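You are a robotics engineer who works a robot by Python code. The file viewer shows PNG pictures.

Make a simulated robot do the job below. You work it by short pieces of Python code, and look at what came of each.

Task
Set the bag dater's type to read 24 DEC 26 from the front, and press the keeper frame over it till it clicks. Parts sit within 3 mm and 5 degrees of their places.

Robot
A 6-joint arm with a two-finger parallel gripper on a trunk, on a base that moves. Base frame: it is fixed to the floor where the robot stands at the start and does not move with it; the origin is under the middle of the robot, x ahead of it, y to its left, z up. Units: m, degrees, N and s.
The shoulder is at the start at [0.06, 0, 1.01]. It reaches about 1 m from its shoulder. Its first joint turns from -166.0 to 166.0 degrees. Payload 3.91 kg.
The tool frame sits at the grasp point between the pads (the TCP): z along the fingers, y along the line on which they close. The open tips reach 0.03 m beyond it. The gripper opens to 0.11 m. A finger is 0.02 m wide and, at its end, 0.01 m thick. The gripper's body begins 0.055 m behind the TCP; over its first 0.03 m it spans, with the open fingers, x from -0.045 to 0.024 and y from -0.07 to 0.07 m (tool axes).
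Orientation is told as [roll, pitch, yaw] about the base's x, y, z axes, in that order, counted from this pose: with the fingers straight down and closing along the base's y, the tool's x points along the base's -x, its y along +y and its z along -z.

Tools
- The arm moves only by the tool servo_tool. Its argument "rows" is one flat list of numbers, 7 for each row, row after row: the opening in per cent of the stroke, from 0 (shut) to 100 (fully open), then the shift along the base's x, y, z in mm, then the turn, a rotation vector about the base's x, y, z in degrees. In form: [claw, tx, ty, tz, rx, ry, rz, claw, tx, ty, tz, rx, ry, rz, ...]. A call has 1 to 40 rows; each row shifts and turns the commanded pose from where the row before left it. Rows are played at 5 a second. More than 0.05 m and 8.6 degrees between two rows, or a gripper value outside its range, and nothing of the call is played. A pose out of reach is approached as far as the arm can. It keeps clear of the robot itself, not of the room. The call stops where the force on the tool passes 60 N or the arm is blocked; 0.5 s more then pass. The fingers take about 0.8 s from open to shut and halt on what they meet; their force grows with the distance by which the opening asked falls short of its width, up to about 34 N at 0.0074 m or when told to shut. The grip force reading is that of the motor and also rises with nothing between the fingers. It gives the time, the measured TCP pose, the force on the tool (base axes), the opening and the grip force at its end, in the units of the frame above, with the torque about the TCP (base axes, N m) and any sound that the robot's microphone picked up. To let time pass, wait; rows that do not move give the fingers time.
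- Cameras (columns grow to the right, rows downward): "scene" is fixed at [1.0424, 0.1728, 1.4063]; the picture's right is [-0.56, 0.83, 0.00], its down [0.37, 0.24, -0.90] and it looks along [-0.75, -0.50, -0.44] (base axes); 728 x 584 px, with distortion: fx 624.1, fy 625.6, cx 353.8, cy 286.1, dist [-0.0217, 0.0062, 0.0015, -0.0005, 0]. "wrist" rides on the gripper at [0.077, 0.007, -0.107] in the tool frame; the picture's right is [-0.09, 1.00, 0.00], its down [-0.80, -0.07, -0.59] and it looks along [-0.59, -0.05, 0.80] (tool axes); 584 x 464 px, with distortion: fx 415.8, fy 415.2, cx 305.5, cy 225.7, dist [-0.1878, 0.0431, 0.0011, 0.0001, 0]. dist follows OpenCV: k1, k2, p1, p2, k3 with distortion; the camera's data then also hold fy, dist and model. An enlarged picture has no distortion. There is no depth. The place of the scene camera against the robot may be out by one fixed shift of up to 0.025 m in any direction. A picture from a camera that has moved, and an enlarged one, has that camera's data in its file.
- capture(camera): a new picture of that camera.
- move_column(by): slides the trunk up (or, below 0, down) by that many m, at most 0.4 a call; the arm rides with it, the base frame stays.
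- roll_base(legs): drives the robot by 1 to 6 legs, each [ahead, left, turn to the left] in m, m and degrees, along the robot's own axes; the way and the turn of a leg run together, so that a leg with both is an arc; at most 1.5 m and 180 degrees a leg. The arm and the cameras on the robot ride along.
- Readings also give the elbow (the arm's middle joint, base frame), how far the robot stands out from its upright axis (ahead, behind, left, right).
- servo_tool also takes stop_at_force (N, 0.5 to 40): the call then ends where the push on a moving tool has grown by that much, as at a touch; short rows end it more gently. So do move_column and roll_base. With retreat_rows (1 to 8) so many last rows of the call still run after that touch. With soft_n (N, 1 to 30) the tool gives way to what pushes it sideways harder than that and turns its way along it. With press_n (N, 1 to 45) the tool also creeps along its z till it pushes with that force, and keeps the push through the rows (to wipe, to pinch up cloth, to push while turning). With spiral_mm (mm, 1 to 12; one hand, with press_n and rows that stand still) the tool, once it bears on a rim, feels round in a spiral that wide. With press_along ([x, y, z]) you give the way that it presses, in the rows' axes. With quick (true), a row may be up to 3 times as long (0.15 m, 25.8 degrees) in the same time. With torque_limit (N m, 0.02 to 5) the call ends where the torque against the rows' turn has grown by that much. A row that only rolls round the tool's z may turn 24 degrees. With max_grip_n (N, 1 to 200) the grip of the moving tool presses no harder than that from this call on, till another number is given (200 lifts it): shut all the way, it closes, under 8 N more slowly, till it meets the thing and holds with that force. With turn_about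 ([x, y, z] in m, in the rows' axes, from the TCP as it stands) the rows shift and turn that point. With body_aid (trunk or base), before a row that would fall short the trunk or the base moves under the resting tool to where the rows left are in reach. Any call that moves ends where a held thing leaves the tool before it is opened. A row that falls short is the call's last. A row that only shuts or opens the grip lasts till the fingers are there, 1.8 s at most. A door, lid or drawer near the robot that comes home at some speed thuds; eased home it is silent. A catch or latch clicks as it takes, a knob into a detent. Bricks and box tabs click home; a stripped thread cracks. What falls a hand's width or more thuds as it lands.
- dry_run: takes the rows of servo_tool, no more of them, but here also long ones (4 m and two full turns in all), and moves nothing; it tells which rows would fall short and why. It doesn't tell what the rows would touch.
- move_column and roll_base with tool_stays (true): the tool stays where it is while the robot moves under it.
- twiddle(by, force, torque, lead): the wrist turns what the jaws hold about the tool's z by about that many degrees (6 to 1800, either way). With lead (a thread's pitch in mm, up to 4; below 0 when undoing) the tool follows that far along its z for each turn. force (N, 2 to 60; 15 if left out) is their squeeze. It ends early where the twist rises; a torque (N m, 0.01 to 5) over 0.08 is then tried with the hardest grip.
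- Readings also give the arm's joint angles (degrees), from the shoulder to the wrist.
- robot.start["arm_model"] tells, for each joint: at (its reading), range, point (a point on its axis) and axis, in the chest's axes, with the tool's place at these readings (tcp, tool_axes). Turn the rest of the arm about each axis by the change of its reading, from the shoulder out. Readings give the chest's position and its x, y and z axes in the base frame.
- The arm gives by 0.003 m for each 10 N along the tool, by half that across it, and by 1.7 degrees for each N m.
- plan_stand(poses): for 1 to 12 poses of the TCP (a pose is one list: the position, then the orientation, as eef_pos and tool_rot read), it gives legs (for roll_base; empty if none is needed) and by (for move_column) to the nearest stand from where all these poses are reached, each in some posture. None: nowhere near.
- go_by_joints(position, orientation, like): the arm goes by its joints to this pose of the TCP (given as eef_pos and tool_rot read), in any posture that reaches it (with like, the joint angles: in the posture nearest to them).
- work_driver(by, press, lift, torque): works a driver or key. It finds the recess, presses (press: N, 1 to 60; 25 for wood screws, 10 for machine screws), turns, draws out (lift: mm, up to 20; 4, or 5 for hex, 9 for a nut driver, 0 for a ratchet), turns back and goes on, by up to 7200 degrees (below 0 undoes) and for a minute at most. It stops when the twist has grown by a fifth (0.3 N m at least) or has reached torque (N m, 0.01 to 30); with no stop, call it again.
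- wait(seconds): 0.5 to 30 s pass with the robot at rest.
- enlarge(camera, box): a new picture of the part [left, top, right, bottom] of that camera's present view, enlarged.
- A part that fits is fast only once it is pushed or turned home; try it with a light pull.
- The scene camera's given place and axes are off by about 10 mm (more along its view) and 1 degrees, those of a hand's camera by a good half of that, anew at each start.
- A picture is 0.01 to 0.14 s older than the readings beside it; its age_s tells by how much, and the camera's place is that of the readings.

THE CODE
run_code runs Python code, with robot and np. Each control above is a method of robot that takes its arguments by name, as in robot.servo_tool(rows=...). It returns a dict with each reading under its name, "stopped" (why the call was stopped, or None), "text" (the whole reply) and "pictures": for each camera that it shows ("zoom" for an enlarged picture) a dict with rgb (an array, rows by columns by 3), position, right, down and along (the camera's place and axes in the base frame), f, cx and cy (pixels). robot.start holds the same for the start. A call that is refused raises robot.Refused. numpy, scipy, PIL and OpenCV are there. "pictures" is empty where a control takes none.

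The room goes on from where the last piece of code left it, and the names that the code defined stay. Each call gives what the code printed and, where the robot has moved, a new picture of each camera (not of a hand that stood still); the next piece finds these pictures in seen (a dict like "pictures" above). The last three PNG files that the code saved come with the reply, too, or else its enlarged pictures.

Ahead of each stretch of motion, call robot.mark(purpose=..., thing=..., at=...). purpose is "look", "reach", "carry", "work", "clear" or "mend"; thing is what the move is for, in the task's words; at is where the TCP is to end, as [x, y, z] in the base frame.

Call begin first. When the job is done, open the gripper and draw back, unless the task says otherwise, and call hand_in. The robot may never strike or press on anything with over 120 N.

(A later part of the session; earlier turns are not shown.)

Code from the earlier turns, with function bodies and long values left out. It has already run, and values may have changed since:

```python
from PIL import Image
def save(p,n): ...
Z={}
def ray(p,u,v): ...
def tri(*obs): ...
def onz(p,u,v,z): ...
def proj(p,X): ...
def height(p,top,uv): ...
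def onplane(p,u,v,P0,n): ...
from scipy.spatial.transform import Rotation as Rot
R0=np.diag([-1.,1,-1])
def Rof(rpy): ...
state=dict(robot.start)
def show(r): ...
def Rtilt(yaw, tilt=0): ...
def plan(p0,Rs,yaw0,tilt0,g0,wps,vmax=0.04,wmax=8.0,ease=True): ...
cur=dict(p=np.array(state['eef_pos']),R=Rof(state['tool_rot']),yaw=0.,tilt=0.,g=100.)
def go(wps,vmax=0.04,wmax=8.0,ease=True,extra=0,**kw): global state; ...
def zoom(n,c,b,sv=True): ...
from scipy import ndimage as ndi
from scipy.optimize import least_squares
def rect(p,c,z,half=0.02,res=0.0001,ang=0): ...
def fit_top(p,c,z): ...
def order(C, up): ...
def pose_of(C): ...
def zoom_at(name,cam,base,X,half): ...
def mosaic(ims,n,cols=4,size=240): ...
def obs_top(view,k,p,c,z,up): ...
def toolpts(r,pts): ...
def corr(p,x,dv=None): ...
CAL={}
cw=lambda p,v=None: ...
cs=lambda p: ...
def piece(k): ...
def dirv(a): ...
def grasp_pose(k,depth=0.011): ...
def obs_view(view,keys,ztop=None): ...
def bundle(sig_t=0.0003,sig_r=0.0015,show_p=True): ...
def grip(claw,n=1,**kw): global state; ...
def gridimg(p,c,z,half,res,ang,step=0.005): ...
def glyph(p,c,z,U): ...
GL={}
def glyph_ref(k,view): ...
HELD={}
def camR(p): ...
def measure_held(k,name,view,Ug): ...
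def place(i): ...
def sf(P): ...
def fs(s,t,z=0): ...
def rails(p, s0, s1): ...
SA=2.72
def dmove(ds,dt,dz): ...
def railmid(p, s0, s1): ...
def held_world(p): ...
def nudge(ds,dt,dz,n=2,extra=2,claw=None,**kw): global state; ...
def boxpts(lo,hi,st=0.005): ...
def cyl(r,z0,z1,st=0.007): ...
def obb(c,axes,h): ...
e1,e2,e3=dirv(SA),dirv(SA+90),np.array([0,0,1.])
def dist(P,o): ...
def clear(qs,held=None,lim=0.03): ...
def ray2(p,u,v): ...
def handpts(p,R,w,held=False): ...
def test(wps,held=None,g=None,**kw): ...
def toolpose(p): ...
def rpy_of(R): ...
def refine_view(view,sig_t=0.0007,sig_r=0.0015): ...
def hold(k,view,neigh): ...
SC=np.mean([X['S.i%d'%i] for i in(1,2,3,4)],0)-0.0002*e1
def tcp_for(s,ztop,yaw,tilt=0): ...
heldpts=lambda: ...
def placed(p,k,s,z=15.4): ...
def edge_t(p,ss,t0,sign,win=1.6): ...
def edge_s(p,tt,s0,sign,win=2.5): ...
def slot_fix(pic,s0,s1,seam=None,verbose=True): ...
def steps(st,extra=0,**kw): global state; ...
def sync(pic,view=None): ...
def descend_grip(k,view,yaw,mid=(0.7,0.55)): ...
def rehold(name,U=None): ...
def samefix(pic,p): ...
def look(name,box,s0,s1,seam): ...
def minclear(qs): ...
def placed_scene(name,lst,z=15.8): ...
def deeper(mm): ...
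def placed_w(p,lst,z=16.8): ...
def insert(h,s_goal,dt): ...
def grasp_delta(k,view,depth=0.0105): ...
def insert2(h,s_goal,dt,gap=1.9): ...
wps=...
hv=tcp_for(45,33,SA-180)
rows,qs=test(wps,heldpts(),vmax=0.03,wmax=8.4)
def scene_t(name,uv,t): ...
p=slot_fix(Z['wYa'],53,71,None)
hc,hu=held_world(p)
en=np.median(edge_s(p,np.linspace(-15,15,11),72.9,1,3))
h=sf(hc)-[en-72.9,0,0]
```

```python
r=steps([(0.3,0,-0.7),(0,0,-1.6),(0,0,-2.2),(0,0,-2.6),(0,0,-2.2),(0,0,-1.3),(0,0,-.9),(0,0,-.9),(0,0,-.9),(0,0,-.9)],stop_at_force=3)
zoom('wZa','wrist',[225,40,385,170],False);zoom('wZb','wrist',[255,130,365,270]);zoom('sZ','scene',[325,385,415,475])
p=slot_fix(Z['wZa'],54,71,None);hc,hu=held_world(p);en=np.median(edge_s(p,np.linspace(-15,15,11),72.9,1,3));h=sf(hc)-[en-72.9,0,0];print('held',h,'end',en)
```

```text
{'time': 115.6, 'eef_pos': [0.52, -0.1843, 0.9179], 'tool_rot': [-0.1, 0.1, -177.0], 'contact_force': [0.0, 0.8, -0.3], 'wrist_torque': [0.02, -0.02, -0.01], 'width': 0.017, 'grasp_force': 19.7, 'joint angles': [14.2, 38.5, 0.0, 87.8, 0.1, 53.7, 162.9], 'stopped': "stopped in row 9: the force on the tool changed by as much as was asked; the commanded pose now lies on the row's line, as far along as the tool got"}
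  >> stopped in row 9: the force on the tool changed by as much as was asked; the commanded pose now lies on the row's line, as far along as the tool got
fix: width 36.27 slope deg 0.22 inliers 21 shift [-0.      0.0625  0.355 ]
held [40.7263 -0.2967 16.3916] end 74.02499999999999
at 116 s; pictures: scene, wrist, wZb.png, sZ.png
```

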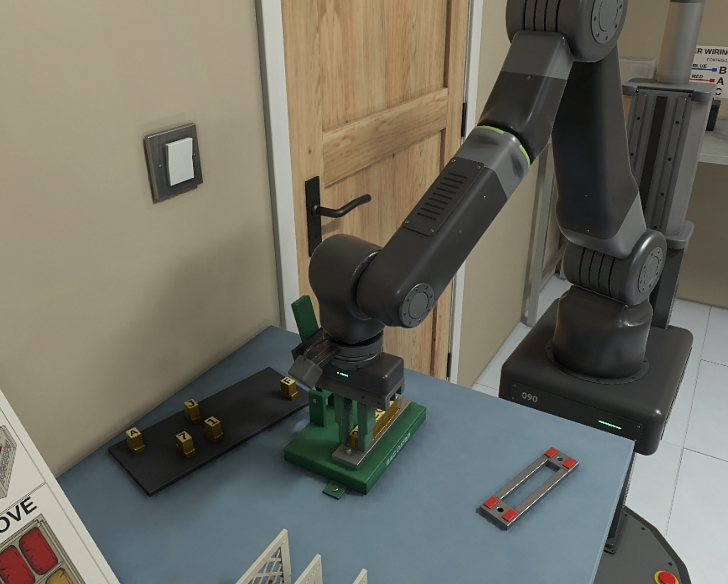

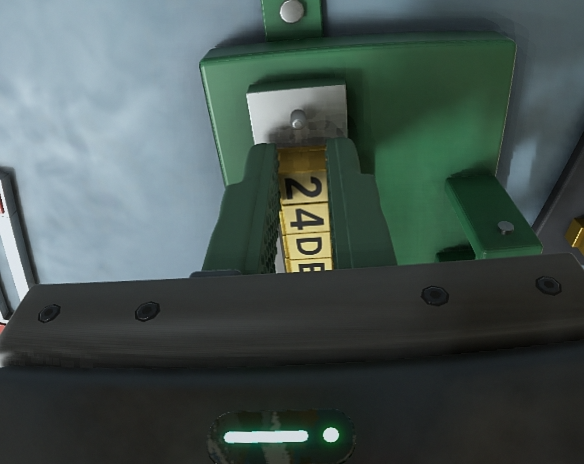

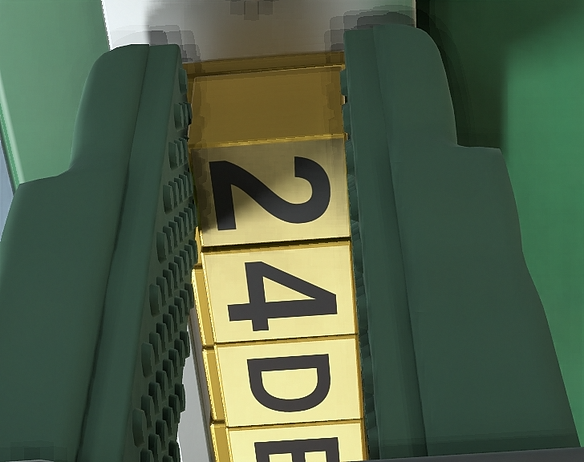

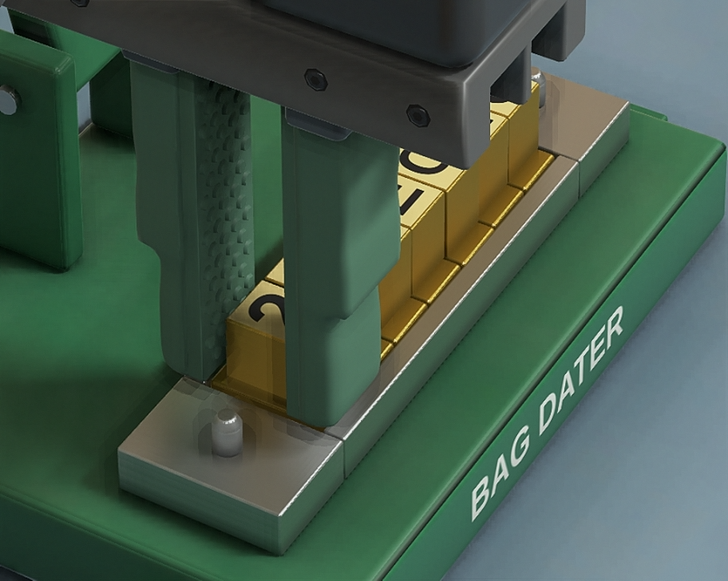

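```python
zoom('fr','scene',[470,440,585,535]);Fz=cs(Z['fr']);print(CAL['X']['K.hB'])
zf=0.8615
c=onz(cs(Z['frame']),362,273,zf);print(c)
Image.fromarray(gridimg(Fz,c,zf,0.085,0.00014,-14.3)[400:815]).save('g1.png')
Image.fromarray(gridimg(cw(Z['wframe'],'w0'),c,zf,0.085,0.00014,-14.3)[400:815]).save('g2.png')
```

```text
[0.3751 0.0339 0.8583]
[0.4419 0.0182 0.8615]
at 116 s; pictures: fr.png, g1.png, g2.png
```

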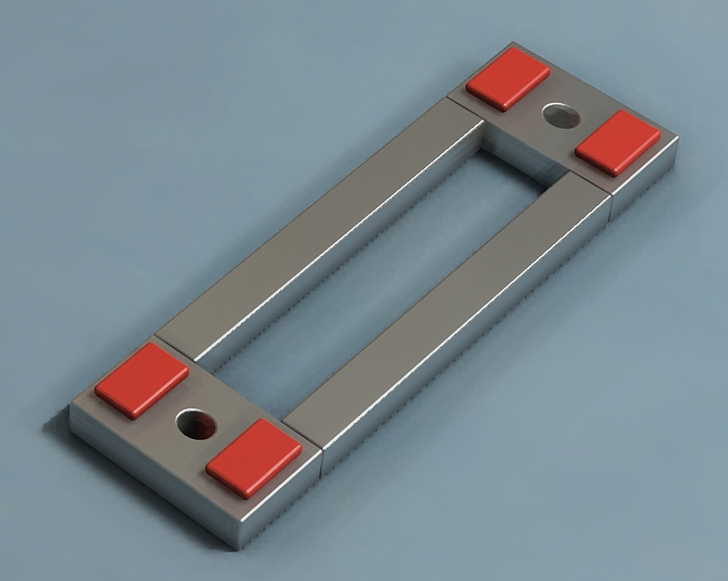

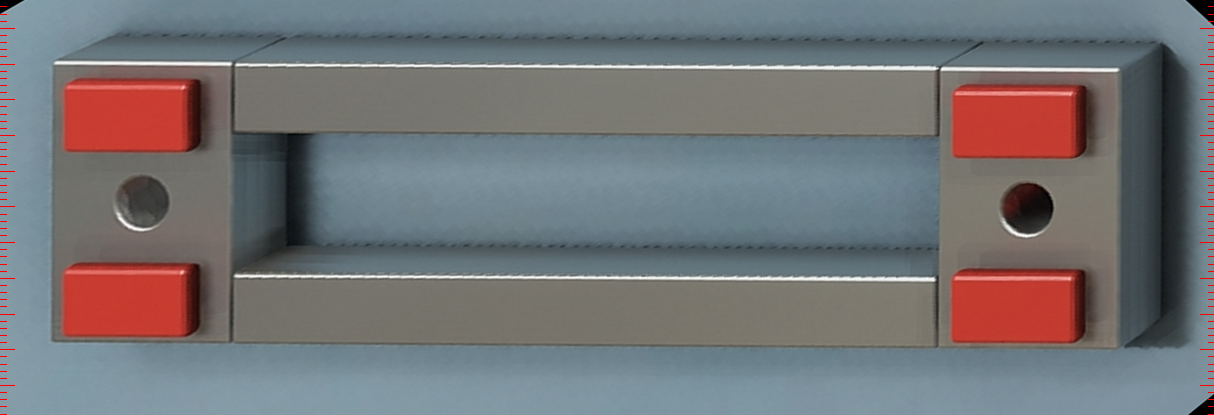

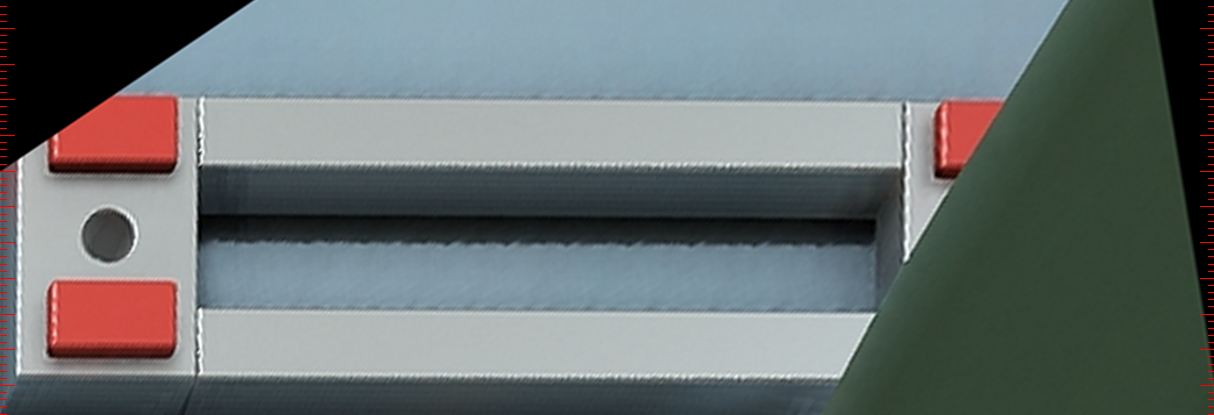

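```python
def go(wps,vmax=0.04,wmax=8.0,ease=True,extra=0,claw_row=None,**kw):
    global state
    rows,qs=plan(cur['p'],cur['R'],cur['yaw'],cur['tilt'],cur['g'],wps,vmax,wmax,ease)
    if claw_row is not None: rows[:claw_row,0]=cur['g'];rows[claw_row:,0]=wps[-1][3]
    if extra: rows=np.vstack([rows]+[[rows[-1,0],0,0,0,0,0,0]]*extra)
    assert len(rows)<=40
    r=robot.servo_tool(rows=rows.ravel().tolist(),**kw);state=r;show(r);w=wps[-1]
    cur.update(p=np.array(r['eef_pos'] if r['stopped'] else w[0],float),R=Rtilt(w[1],w[2]),yaw=w[1],tilt=w[2],g=w[3])
    return r
zf=0.8586
hA=onz(Fz,196,425,zf);hB=onz(Fz,561,116,zf);FC=(hA+hB)/2;FA=np.degrees(np.arctan2(*(hA-hB)[[1,0]]));print(FC,FA,np.linalg.norm(hA-hB))
print('table',height(Fz,onz(Fz,240,521,zf),(239,549)))
sync(Z['wZa']);p0=cur['p'].copy()
gF=FC+[0,0,-0.007+0.0012+0.03]
wps=[(p0+[0,0.001,0.03],SA-180,0,25.5),([0.505,-0.13,0.972],-140,0,52),([0.455,-0.02,0.965],-55,0,52),(gF+[0,0,0.045],FA,0,52)]
rows,qs=test(wps,g=25.5,vmax=0.03,wmax=8.4)
assert minclear(qs)>0.012
robot.mark(purpose='clear',thing='type 2',at=(p0+[0,0,0.03]).tolist())
r=grip(25.5)
robot.mark(purpose='reach',thing='keeper frame',at=gF.tolist())
r=go(wps,vmax=0.03,wmax=8.4,extra=2,claw_row=6)
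```

```text
[0.436  0.0184 0.8586] -14.676378432423235 0.12459693784167529
table 0.8515291670319602
sync mm [ 0.4141  0.0306 -0.4343]
23 rows
{'housing-platen': (20, 0.0)}
{'time': 116.5, 'eef_pos': [0.5204, -0.184, 0.9181], 'tool_rot': [-0.1, 0.0, -177.0], 'contact_force': [0.0, 0.2, -0.2], 'wrist_torque': [-0.03, 0.0, 0.0], 'width': 0.0281, 'grasp_force': 0.1, 'joint angles': [14.1, 38.5, 0.0, 87.7, 0.1, 53.8, 162.9], 'stopped': None}
{'time': 122.3, 'eef_pos': [0.4362, 0.0172, 0.9291], 'tool_rot': [-0.1, 0.0, -14.7], 'contact_force': [-0.6, -0.2, 0.2], 'wrist_torque': [-0.01, -0.01, -0.02], 'width': 0.0572, 'grasp_force': 0.0, 'joint angles': [-12.6, 26.0, 0.0, 107.6, -0.2, 46.5, 27.4], 'stopped': None}
at 122 s; pictures: scene, wrist
```

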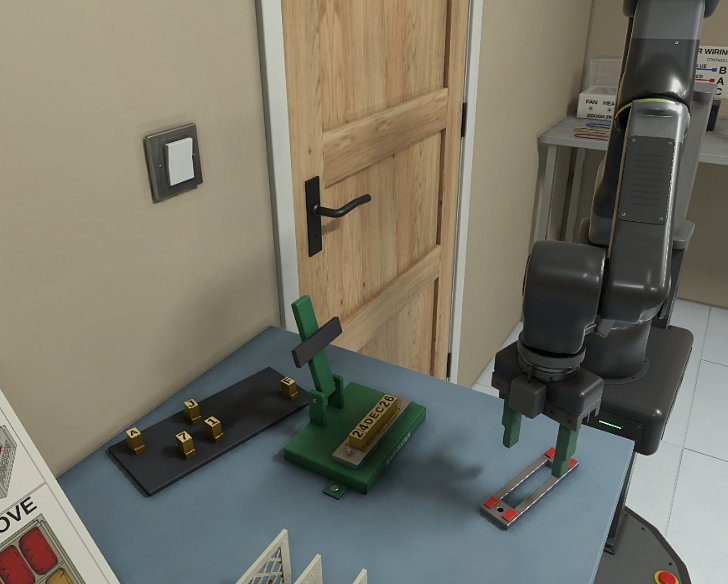

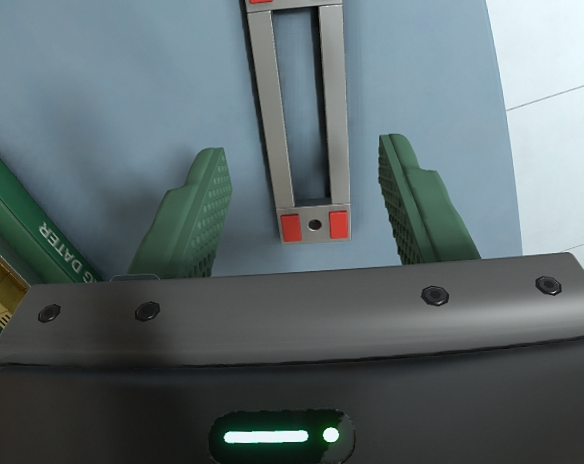

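```python
zoom('sa','scene',[325,385,425,475])
placed_scene('sa',[('6',-42),('2a',-28),('C',-14),('E',-1),('D',13),('4',26.5),('2b',41)],16.8)
zoom('waa','wrist',[150,0,460,275]);
Image.fromarray(gridimg(cw(Z['waa']),FC,zf,0.085,0.00014,FA)[400:815]).save('g2.png')
```

```text
6 [-42.5853  -0.5846  16.8   ] 74.7
2a [-28.7866  -0.5912  16.8   ] 65.7
C [-15.0305   0.0428  16.8   ] 44.0
E [-1.1393 -0.7339 16.8   ] 58.8
D [12.55   -0.7084 16.8   ] 54.3
4 [26.4441 -0.8681 16.8   ] 64.3
2b [40.8904 -0.4526 16.8   ] 65.8
at 122 s; pictures: sa.png, waa.png, g2.png
```

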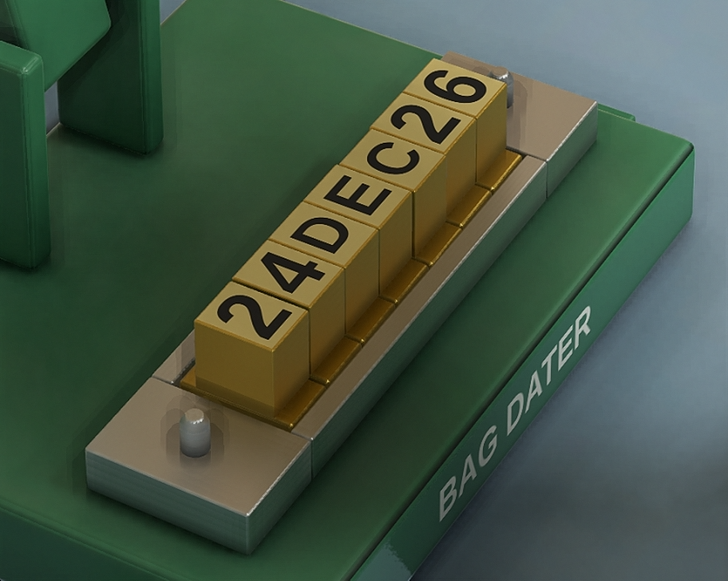

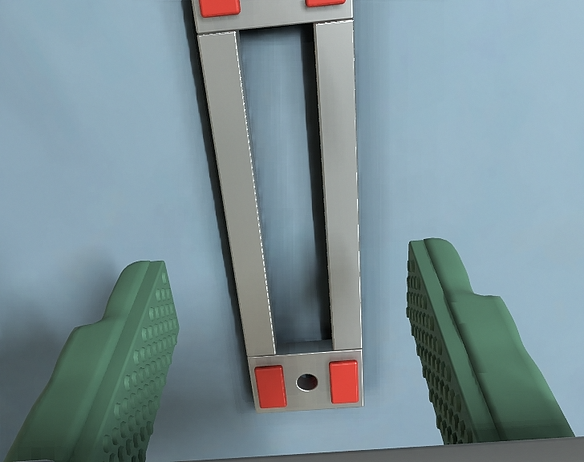

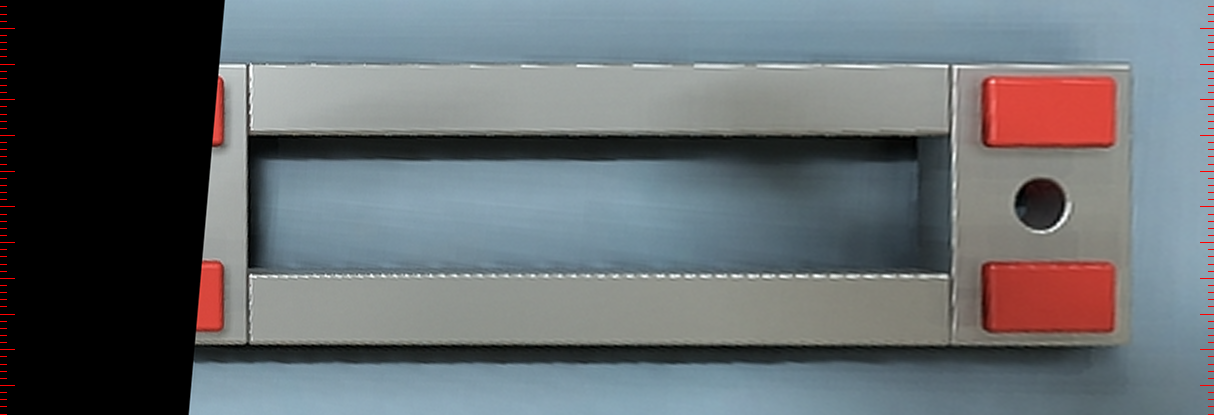

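```python
t,R=toolpose(Z['waa']);print(t,cur['p']);sync(Z['waa'])
fc=FC-0.0010*dirv(FA)+0.00025*dirv(FA+90)
tgt=np.r_[fc[:2],0.8826]
robot.mark(purpose='reach',thing='keeper frame',at=tgt.tolist())
r=go([(np.r_[tgt[:2],0.897],FA,0,52),(tgt,FA,0,52)],vmax=0.009,stop_at_force=4)
zoom('sb','scene',[470,430,585,535])
```

```text
[0.4373 0.0179 0.9287] [0.436  0.0184 0.9278]
sync mm [ 1.3062 -0.5202  0.7765]
{'time': 124.7, 'eef_pos': [0.4333, 0.0188, 0.8824], 'tool_rot': [-0.2, 0.0, -14.7], 'contact_force': [-0.2, -0.2, 0.1], 'wrist_torque': [-0.05, -0.03, 0.01], 'width': 0.0572, 'grasp_force': 0.1, 'joint angles': [-13.1, 31.7, 0.0, 110.0, -0.2, 38.3, 27.9], 'stopped': None}
at 125 s; pictures: scene, wrist, sb.png
```

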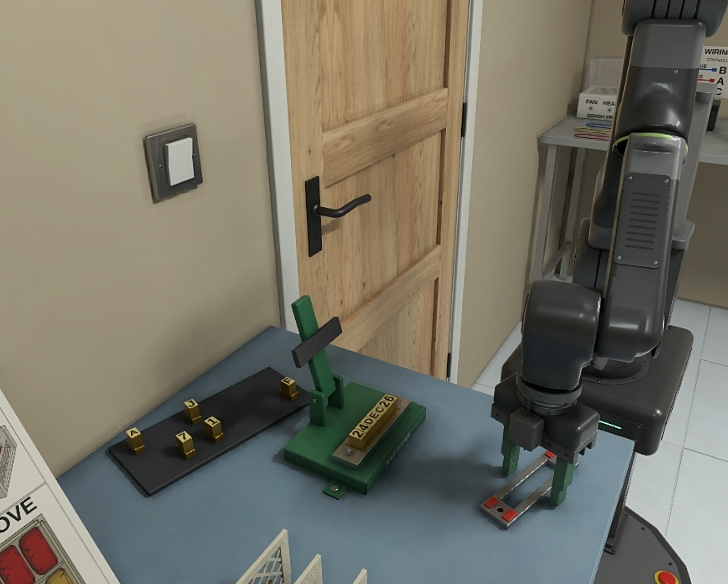

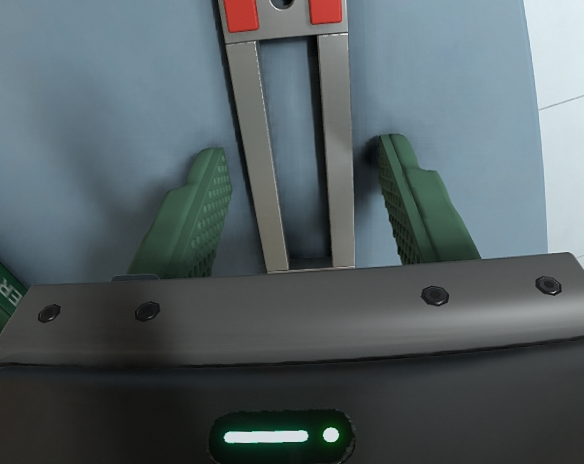

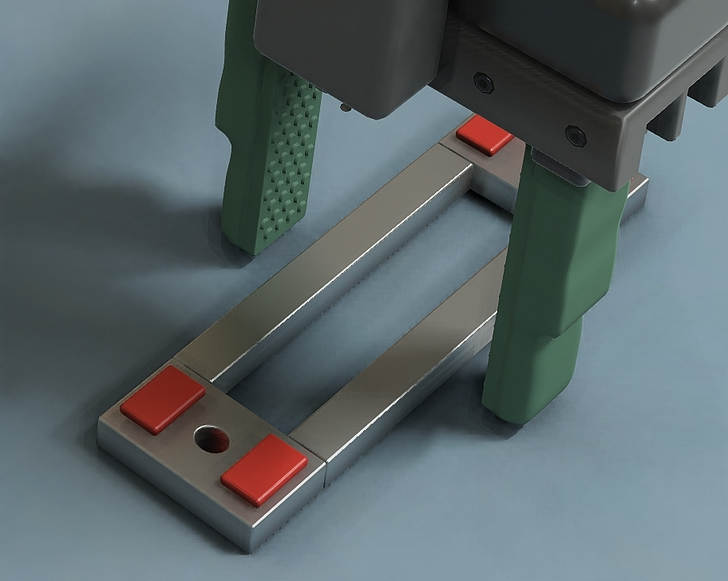

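```python
def ff(P): d=np.array(P)-FC;return np.array([d@dirv(FA),d@dirv(FA+90),d[2]])*1000
pb=cs(Z['sb'])
for tt in (-28.3,-29.1,-29.9): print(ff(onplane(pb,255,255,FC+dirv(FA+90)*tt/1000,dirv(FA+90))),ff(onplane(pb,305,213,FC+dirv(FA+90)*tt/1000,dirv(FA+90))))
zoom('wba','wrist',[190,0,420,275]);t,R=toolpose(Z['wba']);print(ff(t))
Image.fromarray(gridimg(cw(Z['wba']),FC,zf,0.07,0.00012,FA)[380:790]).save('g2.png')
```

```text
[  8.1291 -28.3     -3.7078] [-10.6244 -28.3     -3.1164]
[  6.8101 -29.1     -5.1285] [-11.9908 -29.1     -4.5356]
[  5.4911 -29.9     -6.5492] [-13.3571 -29.9     -5.9548]
[-2.4895  1.3514 25.1634]
at 125 s; pictures: wba.png, g2.png
```

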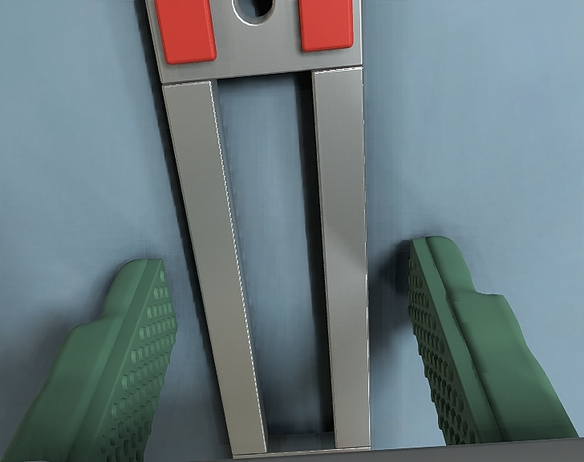

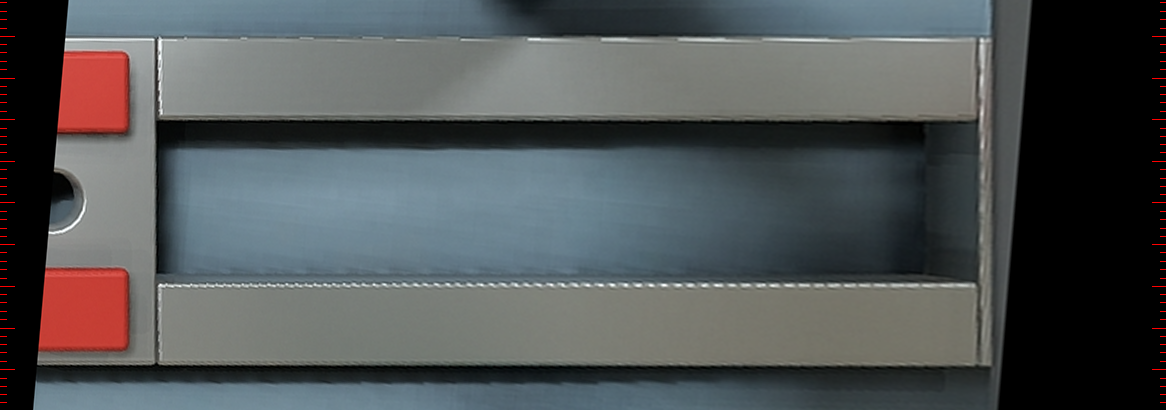

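```python
d=-0.9*dirv(FA+90)+0.5*dirv(FA)+[0,0,-0.8]
r=robot.servo_tool(rows=[0,*d,0,0,0]+[0,0,0,0,0,0,0]*4,max_grip_n=200);state=r;show(r);cur['p']=cur['p']+d/1000;cur['g']=0;print(r.get('mean force'))
zoom('wca','wrist',[225,0,385,127]);zoom('wcb','wrist',[235,160,380,275]);zoom('sc_','scene',[470,430,585,535])
```

```text
{'time': 125.8, 'eef_pos': [0.4344, 0.0188, 0.8828], 'tool_rot': [-0.2, 0.1, -14.8], 'contact_force': [-1.0, -0.5, 0.2], 'wrist_torque': [0.04, 0.04, -0.03], 'width': 0.0391, 'grasp_force': 34.4, 'joint angles': [-12.9, 31.9, 0.0, 109.8, -0.3, 38.4, 27.8], 'stopped': None}
[-0.31, -0.13, 0.91]
at 126 s; pictures: scene, wrist, wca.png, wcb.png, sc_.png
```

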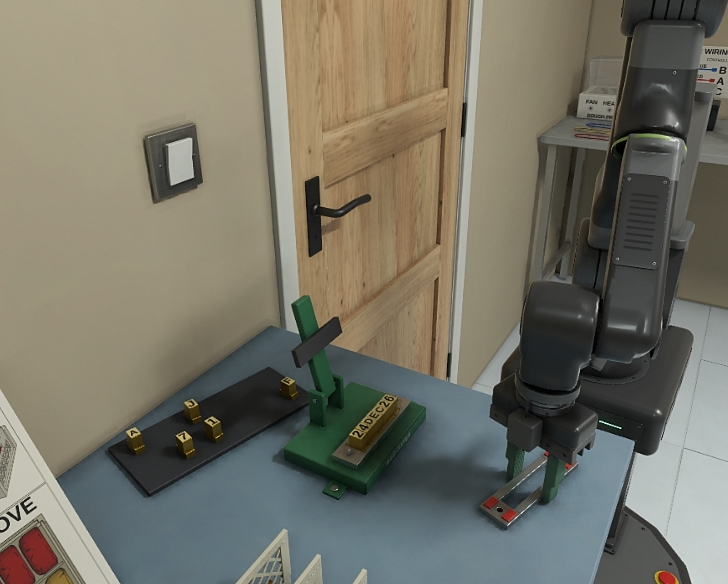

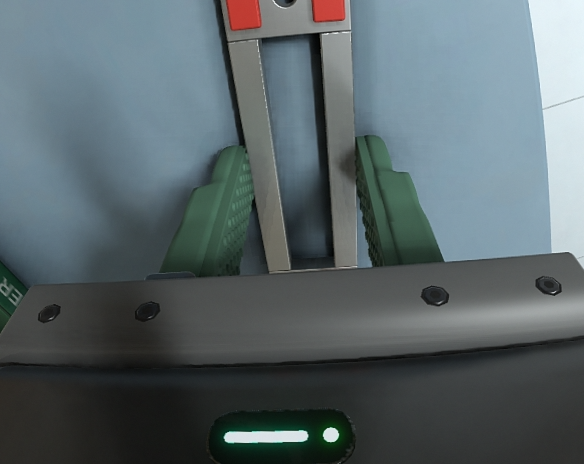

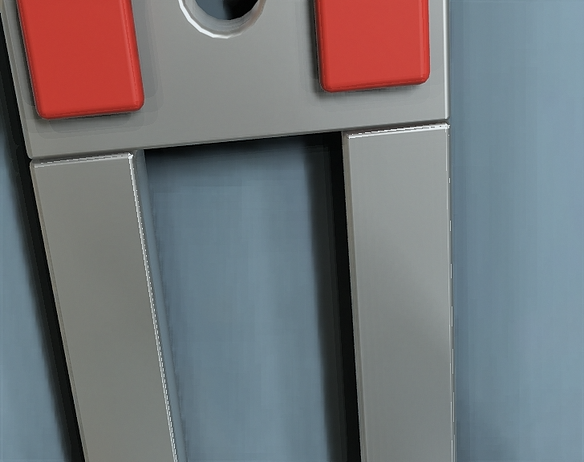

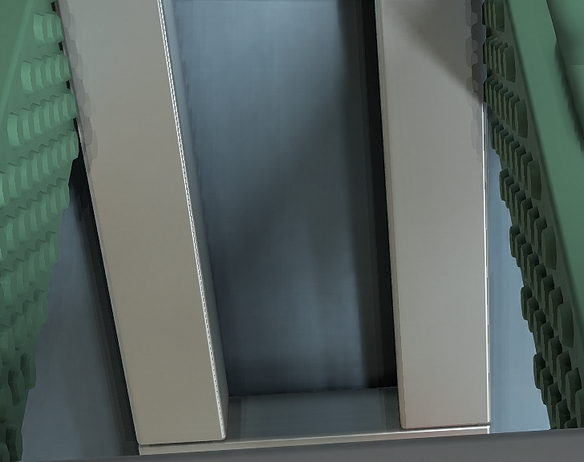

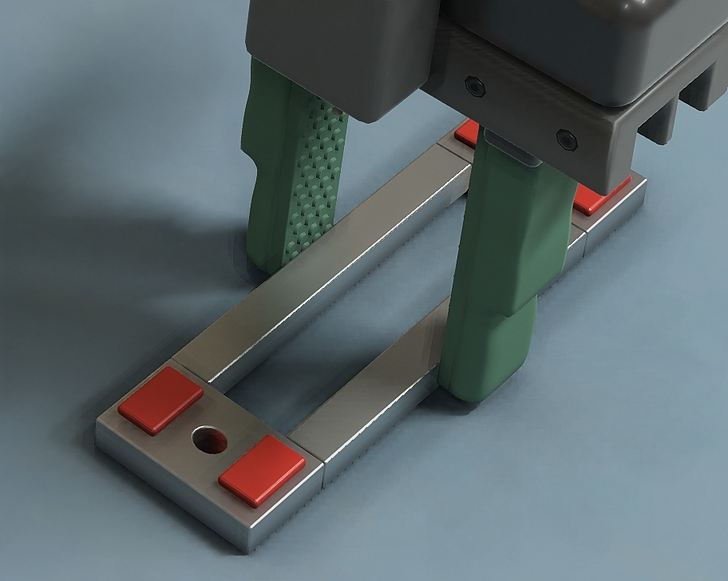

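```python
pa,pb_=cw(Z['wca']),cw(Z['wcb'])
o=[onz(pa,30,160,zf),onz(pa,451,123,zf),onz(pb_,490,425,zf),onz(pb_,138,446,zf)]
for x in o: print(ff(x))
fc=np.mean(o,0);dv_=o[2]+o[3]-o[0]-o[1];fa=np.degrees(np.arctan2(dv_[1],dv_[0]));print(ff(fc),fa,np.linalg.norm(dv_)/2,np.linalg.norm(o[1]-o[0]),np.linalg.norm(o[2]-o[3]))
a=gridimg(pa,fc-0.042*dirv(fa),zf,0.022,0.00005,fa+90)[250:650];b=gridimg(pb_,fc+0.042*dirv(fa),zf,0.022,0.00005,fa+90)[250:650]
Image.fromarray(np.vstack([a,b])).save('g1.png')
def prof(p,s):
    ts=np.arange(-12,12,0.1);P=np.array([fc+(dirv(fa)*(s+ds)+dirv(fa+90)*t)/1000 for ds in np.linspace(-3,3,13) for t in ts]);uv=proj(p,P)
    v=ndi.map_coordinates(np.asarray(p['rgb'])[...,0].astype(float),[uv[:,1],uv[:,0]],order=1).reshape(13,-1).mean(0)
    print([(round(t,1),int(x)) for t,x in zip(ts,v) if 8.7<abs(t)<10.7])
prof(pa,-40);prof(pb_,38)
```

```text
[-51.1173 -18.6734   0.    ]
[-50.8899  20.211    0.    ]
[46.7085 19.9582  0.    ]
[ 46.6121 -18.9359   0.    ]
[-2.1717  0.64    0.    ] -14.827530028663157 0.09766420733612666 0.03888504678414642 0.038894179733707616
[(np.float64(-10.6), 118), (np.float64(-10.5), 118), (np.float64(-10.4), 107), (np.float64(-10.3), 146), (np.float64(-10.2), 171), (np.float64(-10.1), 143), (np.float64(-10.0), 144), (np.float64(-9.9), 86), (np.float64(-9.8), 89), (np.float64(-9.7), 97), (np.float64(-9.6), 103), (np.float64(-9.5), 100), (np.float64(-9.4), 99), (np.float64(-9.3), 97), (np.float64(-9.2), 95), (np.float64(-9.1), 92), (np.float64(-9.0), 86), (np.float64(-8.9), 78), (np.float64(-8.8), 77), (np.float64(-8.7), 79), (np.float64(8.8), 11), (np.float64(8.9), 10), (np.float64(9.0), 11), (np.float64(9.1), 10), (np.float64(9.2), 11), (np.float64(9.3), 4), (np.float64(9.4), 45), (np.float64(9.5), 108), (np.float64(9.6),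 108), (np.float64(9.7), 111), (np.float64(9.8), 108), (np.float64(9.9), 105), (np.float64(10.0), 117), (np.float64(10.1), 138), (np.float64(10.2), 136), (np.float64(10.3), 134), (np.float64(10.4), 134), (np.float64(10.5), 134), (np.float64(10.6), 135), (np.float64(10.7), 136)]
[(np.float64(-10.6), 128), (np.float64(-10.5), 128), (np.float64(-10.4), 129), (np.float64(-10.3), 129), (np.float64(-10.2), 125), (np.float64(-10.1), 159), (np.float64(-10.0), 196), (np.float64(-9.9), 171), (np.float64(-9.8), 156), (np.float64(-9.7), 115), (np.float64(-9.6), 82), (np.float64(-9.5), 72), (np.float64(-9.4), 73), (np.float64(-9.3), 70), (np.float64(-9.2), 68), (np.float64(-9.1), 66), (np.float64(-9.0), 63), (np.float64(-8.9), 59), (np.float64(-8.8), 56), (np.float64(-8.7), 44), (np.float64(8.8), 15), (np.float64(8.9), 15), (np.float64(9.0), 15), (np.float64(9.1), 14), (np.float64(9.2), 14), (np.float64(9.3), 15), (np.float64(9.4), 10), (np.float64(9.5), 15), (np.float64(9.6), 72), (np.float64(9.7), 103), (np.float64(9.8), 104), (np.float64(9.9), 110), (np.float64(10.0), 113), (np.float64(10.1), 112), (np.float64(10.2), 126), (np.float64(10.3), 140), (np.float64(10.4), 139), (np.float64(10.5), 139), (np.float64(10.6), 139), (np.float64(10.7), 139)]
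at 126 s; pictures: g1.png
```

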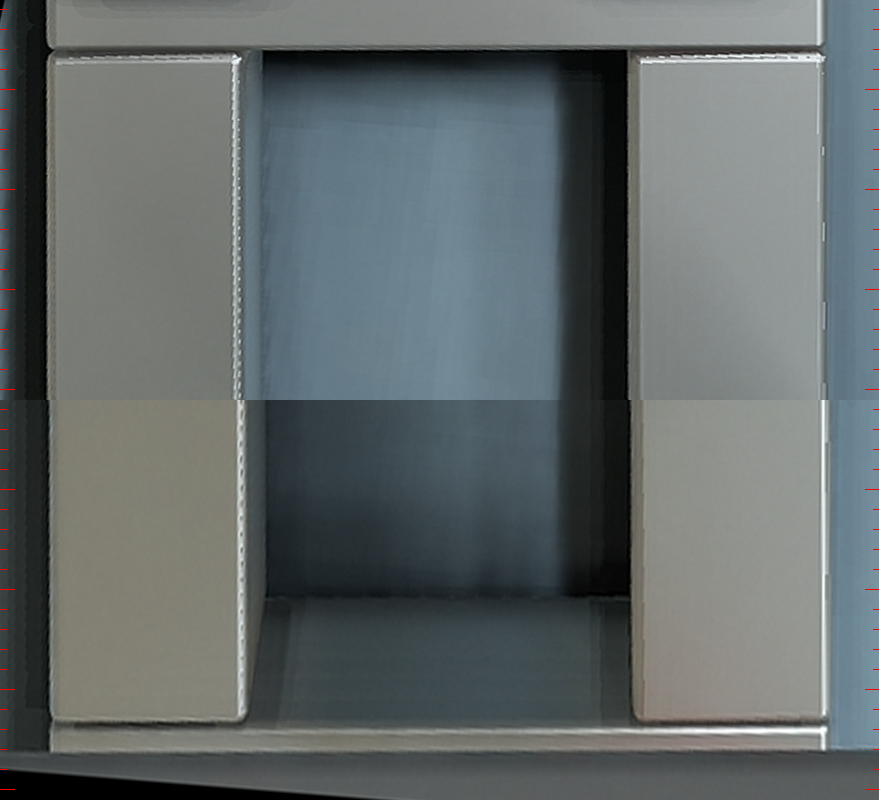

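```python
def Rtilt(yaw,tilt=0): return Rot.from_euler('z',yaw,degrees=True).as_matrix()@R0@Rot.from_euler('x',tilt,degrees=True).as_matrix()
fc=fc-0.00014*dirv(fa+90);fa+=0.11
A=camR(pa);kk=98.7/97.66
KF=dict(c=A.T@(fc-pa['position'])*kk,R=A.T@np.c_[dirv(fa),dirv(fa+90),e3])
t,R=toolpose(Z['wca']);KF['tool']=R.T@(pa['position']+A@KF['c']-t);KF['Rt']=R.T@A@KF['R'];print(KF['tool']*1000,Rot.from_matrix(R0@KF['Rt']).as_rotvec(degrees=True))
def frame_world(p): A=camR(p);return p['position']+A@KF['c'],A@KF['R']
def tcpF(s,t_,zb,yaw,roll):
    # TCP for the frame's bottom centre at (s,t,zb)
    R=Rtilt(yaw,roll);return fs(s,t_,zb)-R@(KF['tool']+KF['Rt']@[0,0,-0.007])
sync(Z['wca']);p0=cur['p'].copy()
hv=tcpF(-0.7,1.0,22.5,SA,6);print(hv)
wps=[(p0+[0,-0.002,0.04],FA,0,0),([0.455,-0.08,0.965],-6,2.5,0),(hv+[0,0.012,0.02],SA-0.3,5.7,0),(hv,SA,6,0)]
fp=KF['tool']+boxpts([-.075,-.02,0],[.075,.02,.007])
rows,qs=test(wps,fp,vmax=0.022);print([sf(x[:3]+Rtilt(x[3],x[4])@(KF['tool']+[0,0,.007])).round(1) for x in qs])
```

```text
[-0.1666 -0.1672 24.3741] [ 0.1092 -0.163  -0.1222]
sync mm [-0.6195  1.4811  0.1194]
[ 0.4728 -0.1802  0.9357]
15 rows
{}
[array([-29.3, 205.3, -24.3]), array([-29.3, 204.8,  -9.1]), array([-29.3, 202.8,  11. ]), array([-27.5, 189.5,  26. ]), array([-24.7, 171.7,  35.7]), array([-21.7, 152.7,  42.9]), array([-18.6, 133.1,  48.1]), array([-15.4, 113. ,  51.2]), array([-12.1,  92.7,  51.6]), array([-8.3, 72.3, 50.8]), array([-4.6, 52. , 49.3]), array([-1.4, 31.7, 46.7]), array([-0.2, 11.8, 41.8]), array([-0.6,  3.7, 29.1]), array([-0.7,  1. , 22.5])]
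at 126 s; pictures: none, as the robot has not moved
```

```python
robot.mark(purpose='carry',thing='keeper frame',at=tcpF(0,0,0,SA,0).tolist())
r=go(wps,vmax=0.022,extra=3);print(r.get('mean force'))
zoom('wda','wrist',[225,0,385,127]);zoom('wdb','wrist',[235,160,380,275]);zoom('sd','scene',[315,375,435,480])
```

```text
{'time': 129.7, 'eef_pos': [0.4718, -0.1827, 0.935], 'tool_rot': [-6.0, -0.1, 2.8], 'contact_force': [-0.1, -0.6, -1.9], 'wrist_torque': [-0.01, 0.0, 0.0], 'width': 0.0391, 'grasp_force': 33.4, 'joint angles': [12.9, 31.9, 0.0, 97.8, -7.7, 48.9, -10.7], 'stopped': None}
[0.02, -0.09, -1.28]
at 130 s; pictures: scene, wrist, wda.png, wdb.png, sd.png
```

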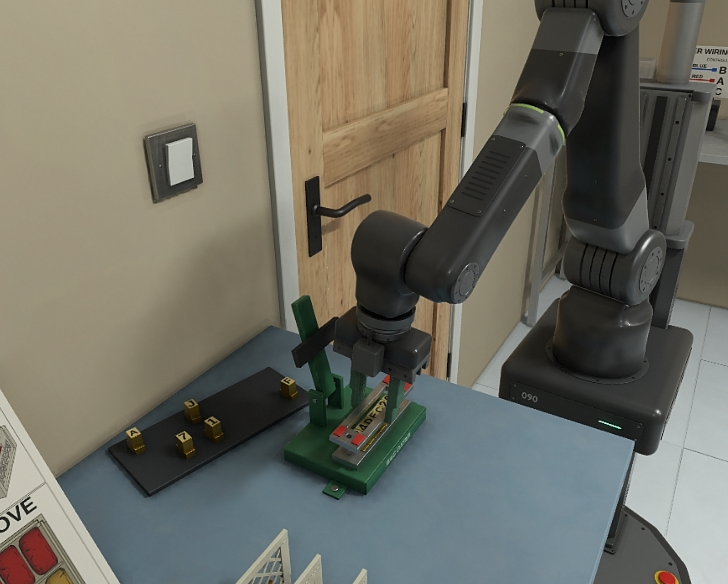

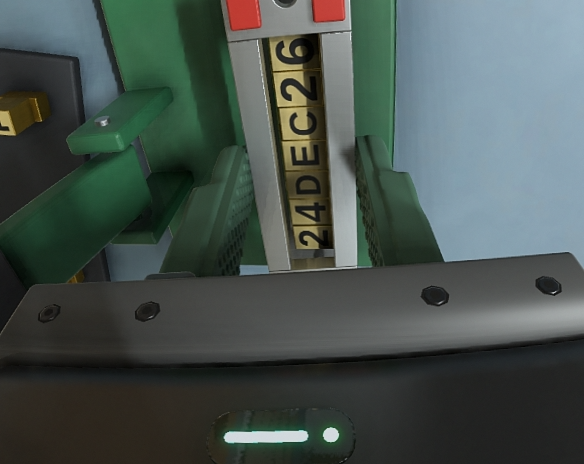

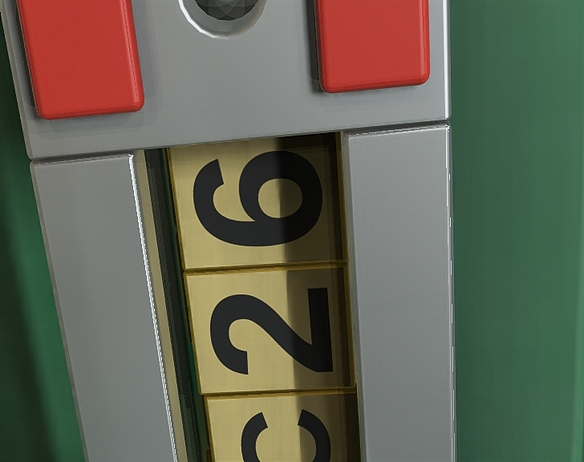

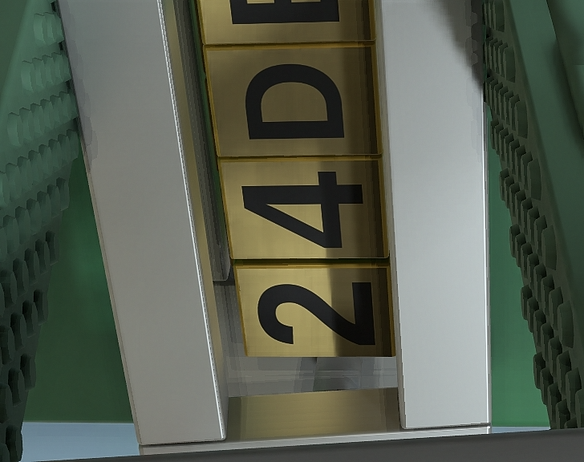

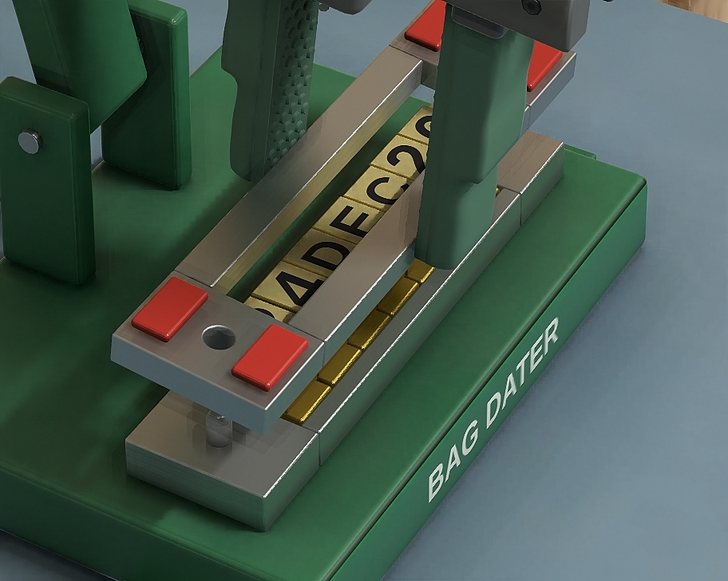

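```python
ROW={'6':(-42.4,-0.24),'2a':(-28.65,-0.25),'C':(-14.9,0.36),'E':(-1.1,-0.40),'D':(12.65,-0.43),'4':(26.5,-0.57),'2b':(40.95,-0.2)}
def glyph2(p,c,z):
    res=0.00005;im,back=rect(p,c,z,0.010,res,SA-180);f=ndi.gaussian_filter(im.astype(float),(1,1,0));n=im.shape[0]
    y=(f[...,0]-f[...,2])/(f[...,0]+f[...,2]+8);m=ndi.binary_opening(y<0.13,iterations=5);yy,xx=np.mgrid[:n,:n]
    m&=(abs(xx-n/2)<150)&(abs(yy-n/2)<165);lab,k=ndi.label(m);core=(abs(xx-n/2)<90)&(abs(yy-n/2)<110)
    m=lab==1+int(np.argmax([((lab==i)&core).sum() for i in range(1,k+1)]));cy,cx=ndi.center_of_mass(m);vis=im.copy();vis[m^ndi.binary_erosion(m,iterations=2)]=(255,0,0)
    return back(cx,cy),m.sum()*res*res*1e6,vis
def row_fix(tag):
    zoom(tag+'1','wrist',[240,15,375,122],False);zoom(tag+'2','wrist',[245,90,375,193],False);zoom(tag+'3','wrist',[250,165,375,264],False)
    src={'6':'1','2a':'1','C':'2','E':'2','D':'3','4':'3','2b':'3'};V=[];ob=[]
    for k,(s,t_) in ROW.items():
        p=cw(Z[tag+src[k]]);g,a,vis=glyph2(p,fs(s,t_),SC[2]+.0168);V.append(vis)
        gt=fs(s,t_,16.8)+GL[k][0][0]*dirv(SA-180)+GL[k][0][1]*dirv(SA-90);ok=abs(a/GL[k][1]-1)<0.14
        print(k,(sf(g)-sf(gt)).round(2),round(a,1),round(GL[k][1],1),ok)
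        if ok: ob.append((p,proj(p,g)[0],gt))
    mosaic(V,'rf.png',cols=7,size=170)
    def mod(p,x):
        q=dict(p);Rz=Rot.from_euler('z',x[3]).as_matrix();q['position']=SC+Rz@(p['position']-SC)+x[:3]
        for k in('right','down','along'): q[k]=Rz@p[k]
        return q
    f=lambda x: np.r_[np.concatenate([(sf(onz(mod(p,x),*uv,gt[2]))-sf(gt))[:2]/0.08 for p,uv,gt in ob]),x[:3]/0.001,x[3]/0.003]
    s=least_squares(f,np.zeros(4),x_scale=.001);print('shift',s.x[:3]*1000,np.degrees(s.x[3]),'rms',np.sqrt((s.fun[:-4]**2).mean())*0.08)
    q=mod(ob[0][0],s.x);c,R=frame_world(q);cb=c-0.007*R[:,2]
    eul=Rot.from_matrix(np.c_[e1,e2,e3].T@R).as_euler('xyz',degrees=True)
    print('frame bottom centre',sf(cb),'roll,pitch,yaw',eul)
    for nm,sx,sy in[('-x+y',-1,1),('+x+y',1,1),('-x-y',-1,-1),('+x-y',1,-1)]: print(nm,sf(cb+R@[sx*.04935,sy*.0097,0]))
    return sf(cb),eul
fb,eul=row_fix('we')
```

```text
6 [0.25 0.11 0.  ] 63.9 72.8 True
2a [ 0.04 -0.11  0.  ] 53.7 63.9 False
C [-0.06  0.16  0.  ] 36.5 43.4 False
E [-0.12  0.22  0.  ] 48.6 57.9 False
D [-0.48  0.24  0.  ] 46.1 52.2 True
4 [-0.58  0.14  0.  ] 53.3 63.6 False
2b [-0.84  0.13  0.  ] 53.2 64.7 False
shift [-0.6276  0.0333  1.7508] -0.08964488164237651 rms 0.02828517505181488
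frame bottom centre [-0.9366 -0.5936 22.0606] roll,pitch,yaw [-5.7093 -0.1272 -0.0691]
-x+y [-50.2727   9.1177  20.9861]
+x+y [48.427   8.9987 21.2052]
-x-y [-50.3003 -10.186   22.916 ]
+x-y [ 48.3994 -10.305   23.1352]
at 130 s; pictures: rf.png
```

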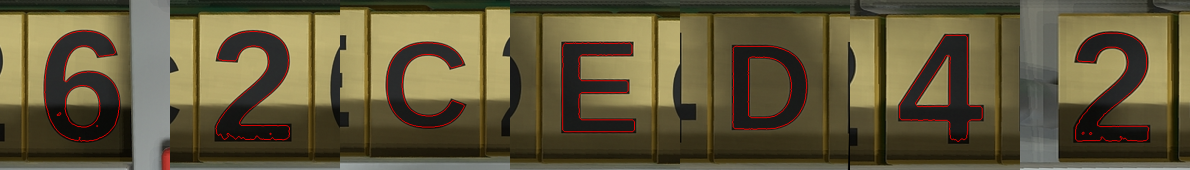

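```python
def glyph2(p,c,z):
    res=0.00005;im,back=rect(p,c,z,0.010,res,SA-180);g=ndi.gaussian_filter(im[...,0].astype(float),1.0);n=im.shape[0]
    bg=np.percentile(g[:,75:325],93,axis=1)[:,None];m=ndi.binary_opening(g<0.56*bg,iterations=5);yy,xx=np.mgrid[:n,:n]
    m&=(abs(xx-n/2)<135)&(abs(yy-n/2)<155);lab,k=ndi.label(m);core=(abs(xx-n/2)<90)&(abs(yy-n/2)<110)
    m=lab==1+int(np.argmax([((lab==i)&core).sum() for i in range(1,k+1)]));cy,cx=ndi.center_of_mass(m);vis=im.copy();vis[m^ndi.binary_erosion(m,iterations=2)]=(255,0,0)
    return back(cx,cy),m.sum()*res*res*1e6,vis
fb,eul=row_fix('we')
```

```text
6 [-0.19  0.57  0.  ] 77.7 72.8 True
2a [0.08 0.17 0.  ] 62.9 63.9 True
C [-0.12  0.18  0.  ] 41.8 43.4 True
E [0.74 0.02 0.  ] 68.5 57.9 False
D [-0.48  0.22  0.  ] 51.9 52.2 True
4 [-0.6   0.18  0.  ] 61.5 63.6 True
2b [-0.77  0.27  0.  ] 63.4 64.7 True
shift [-0.3087 -0.0883  1.2771] 0.10989268002466158 rms 0.12551353256617515
frame bottom centre [-0.6216 -0.7313 21.587 ] roll,pitch,yaw [-5.7093 -0.1272  0.1305]
-x+y [-49.9912   8.8082  20.5124]
+x+y [48.7083  9.0329 20.7316]
-x-y [-49.9515 -10.4956  22.4423]
+x-y [ 48.748  -10.2708  22.6615]
at 130 s; pictures: rf.png
```

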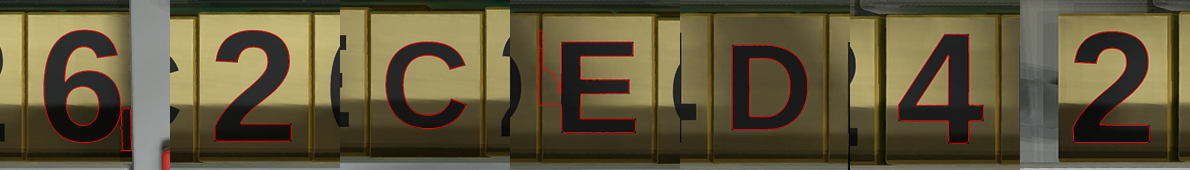

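```python
def row_fix(tag,use=('2a','C','D','4','2b','6','E')):
    zoom(tag+'1','wrist',[240,15,375,122],False);zoom(tag+'2','wrist',[245,90,375,193],False);zoom(tag+'3','wrist',[250,165,385,272],False)
    src={'6':'1','2a':'1','C':'2','E':'2','D':'3','4':'3','2b':'3'};V=[];ob=[]
    for k,(s,t_) in ROW.items():
        p=cw(Z[tag+src[k]]);g,a,vis=glyph2(p,fs(s,t_),SC[2]+.0168);V.append(vis)
        gt=fs(s,t_,16.8)+GL[k][0][0]*dirv(SA-180)+GL[k][0][1]*dirv(SA-90);ok=-0.06<a/GL[k][1]-1<0.035 and k in use
        print(k,(sf(g)-sf(gt)).round(2),round(a,1),round(GL[k][1],1),ok)
        if ok: ob.append((p,proj(p,g)[0],gt))
    mosaic(V,'rf.png',cols=7,size=170)
    def mod(p,x):
        q=dict(p);Rz=Rot.from_euler('z',x[3]).as_matrix();q['position']=SC+Rz@(p['position']-SC)+x[:3]
        for k in('right','down','along'): q[k]=Rz@p[k]
        return q
    f=lambda x: np.r_[np.concatenate([(sf(onz(mod(p,x),*uv,gt[2]))-sf(gt))[:2]/0.08 for p,uv,gt in ob]),x[:3]/0.001,x[3]/0.003]
    s=least_squares(f,np.zeros(4),x_scale=.001,loss='soft_l1');print('shift',s.x[:3]*1000,np.degrees(s.x[3]),'rms',np.sqrt((s.fun[:-4]**2).mean())*0.08)
    q=mod(ob[0][0],s.x);c,R=frame_world(q);cb=c-0.007*R[:,2]
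    eul=Rot.from_matrix(np.c_[e1,e2,e3].T@R).as_euler('xyz',degrees=True)
    print('frame bottom centre',sf(cb),'roll,pitch,yaw',eul)
    for nm,sx,sy in[('-x+y',-1,1),('+x+y',1,1),('-x-y',-1,-1),('+x-y',1,-1)]: print(nm,sf(cb+R@[sx*.04935,sy*.0097,0]))
    return sf(cb),eul
fb,eul=row_fix('we')
dz=16.55-fb[2];dt=0.55-fb[1];ds=-0.75-fb[0]
r=steps([(ds*.6,dt*.6,dz*.25),(ds*.4,dt*.4,dz*.3),(0,0,dz*.25),(0,0,dz*.2)],extra=2,stop_at_force=2.5)
fb,eul=row_fix('wf');zoom('sf_','scene',[315,375,435,480])
```

```text
6 [-0.2   0.57  0.  ] 77.9 72.8 False
2a [0.08 0.17 0.  ] 62.9 63.9 True
C [-0.12  0.18  0.  ] 41.7 43.4 True
E [0.73 0.03 0.  ] 68.2 57.9 False
D [-0.48  0.2   0.  ] 52.1 52.2 True
4 [-0.61  0.17  0.  ] 61.6 63.6 True
2b [-0.78  0.27  0.  ] 63.5 64.7 True
shift [-0.6407  0.0429  1.781 ] -0.045952079700396845 rms 0.02457955022505917
frame bottom centre [-0.9487 -0.5837 22.0909] roll,pitch,yaw [-5.7093 -0.1272 -0.0254]
-x+y [-50.2922   9.09    21.0163]
+x+y [48.4076  9.0463 21.2355]
-x-y [-50.305  -10.2137  22.9462]
+x-y [ 48.3947 -10.2574  23.1654]
{'time': 131.2, 'eef_pos': [0.4721, -0.1815, 0.9309], 'tool_rot': [-6.0, -0.1, 2.8], 'contact_force': [0.1, -0.1, -0.5], 'wrist_torque': [0.01, 0.04, -0.01], 'width': 0.0391, 'grasp_force': 34.1, 'joint angles': [12.7, 32.4, 0.0, 98.1, -7.8, 48.1, -10.4], 'stopped': "stopped in row 5: the force on the tool changed by as much as was asked; the commanded pose now lies on the row's line, as far along as the tool got"}
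  >> stopped in row 5: the force on the tool changed by as much as was asked; the commanded pose now lies on the row's line, as far along as the tool got
6 [-0.63  0.77  0.  ] 73.0 72.8 True
2a [-0.61  0.78  0.  ] 64.3 63.9 True
C [-0.62  0.81  0.  ] 42.8 43.4 True
E [-0.48  0.89  0.  ] 58.8 57.9 True
D [-0.66  0.89  0.  ] 54.1 52.2 False
4 [-0.63  0.87  0.  ] 63.3 63.6 True
2b [-0.62  0.91  0.  ] 64.6 64.7 True
shift [ 0.6468 -0.8125 -0.0021] -0.08743950194044015 rms 0.04136052017163611
frame bottom centre [-1.3595  0.7255 17.2761] roll,pitch,yaw [-5.7881 -0.0092 -0.0365]
-x+y [-50.7032  10.4074  16.29  ]
+x+y [47.9968 10.3446 16.3058]
-x-y [-50.7157  -8.8937  18.2465]
+x-y [47.9842 -8.9565 18.2623]
at 131 s; pictures: scene, wrist, rf.png, sf_.png
```

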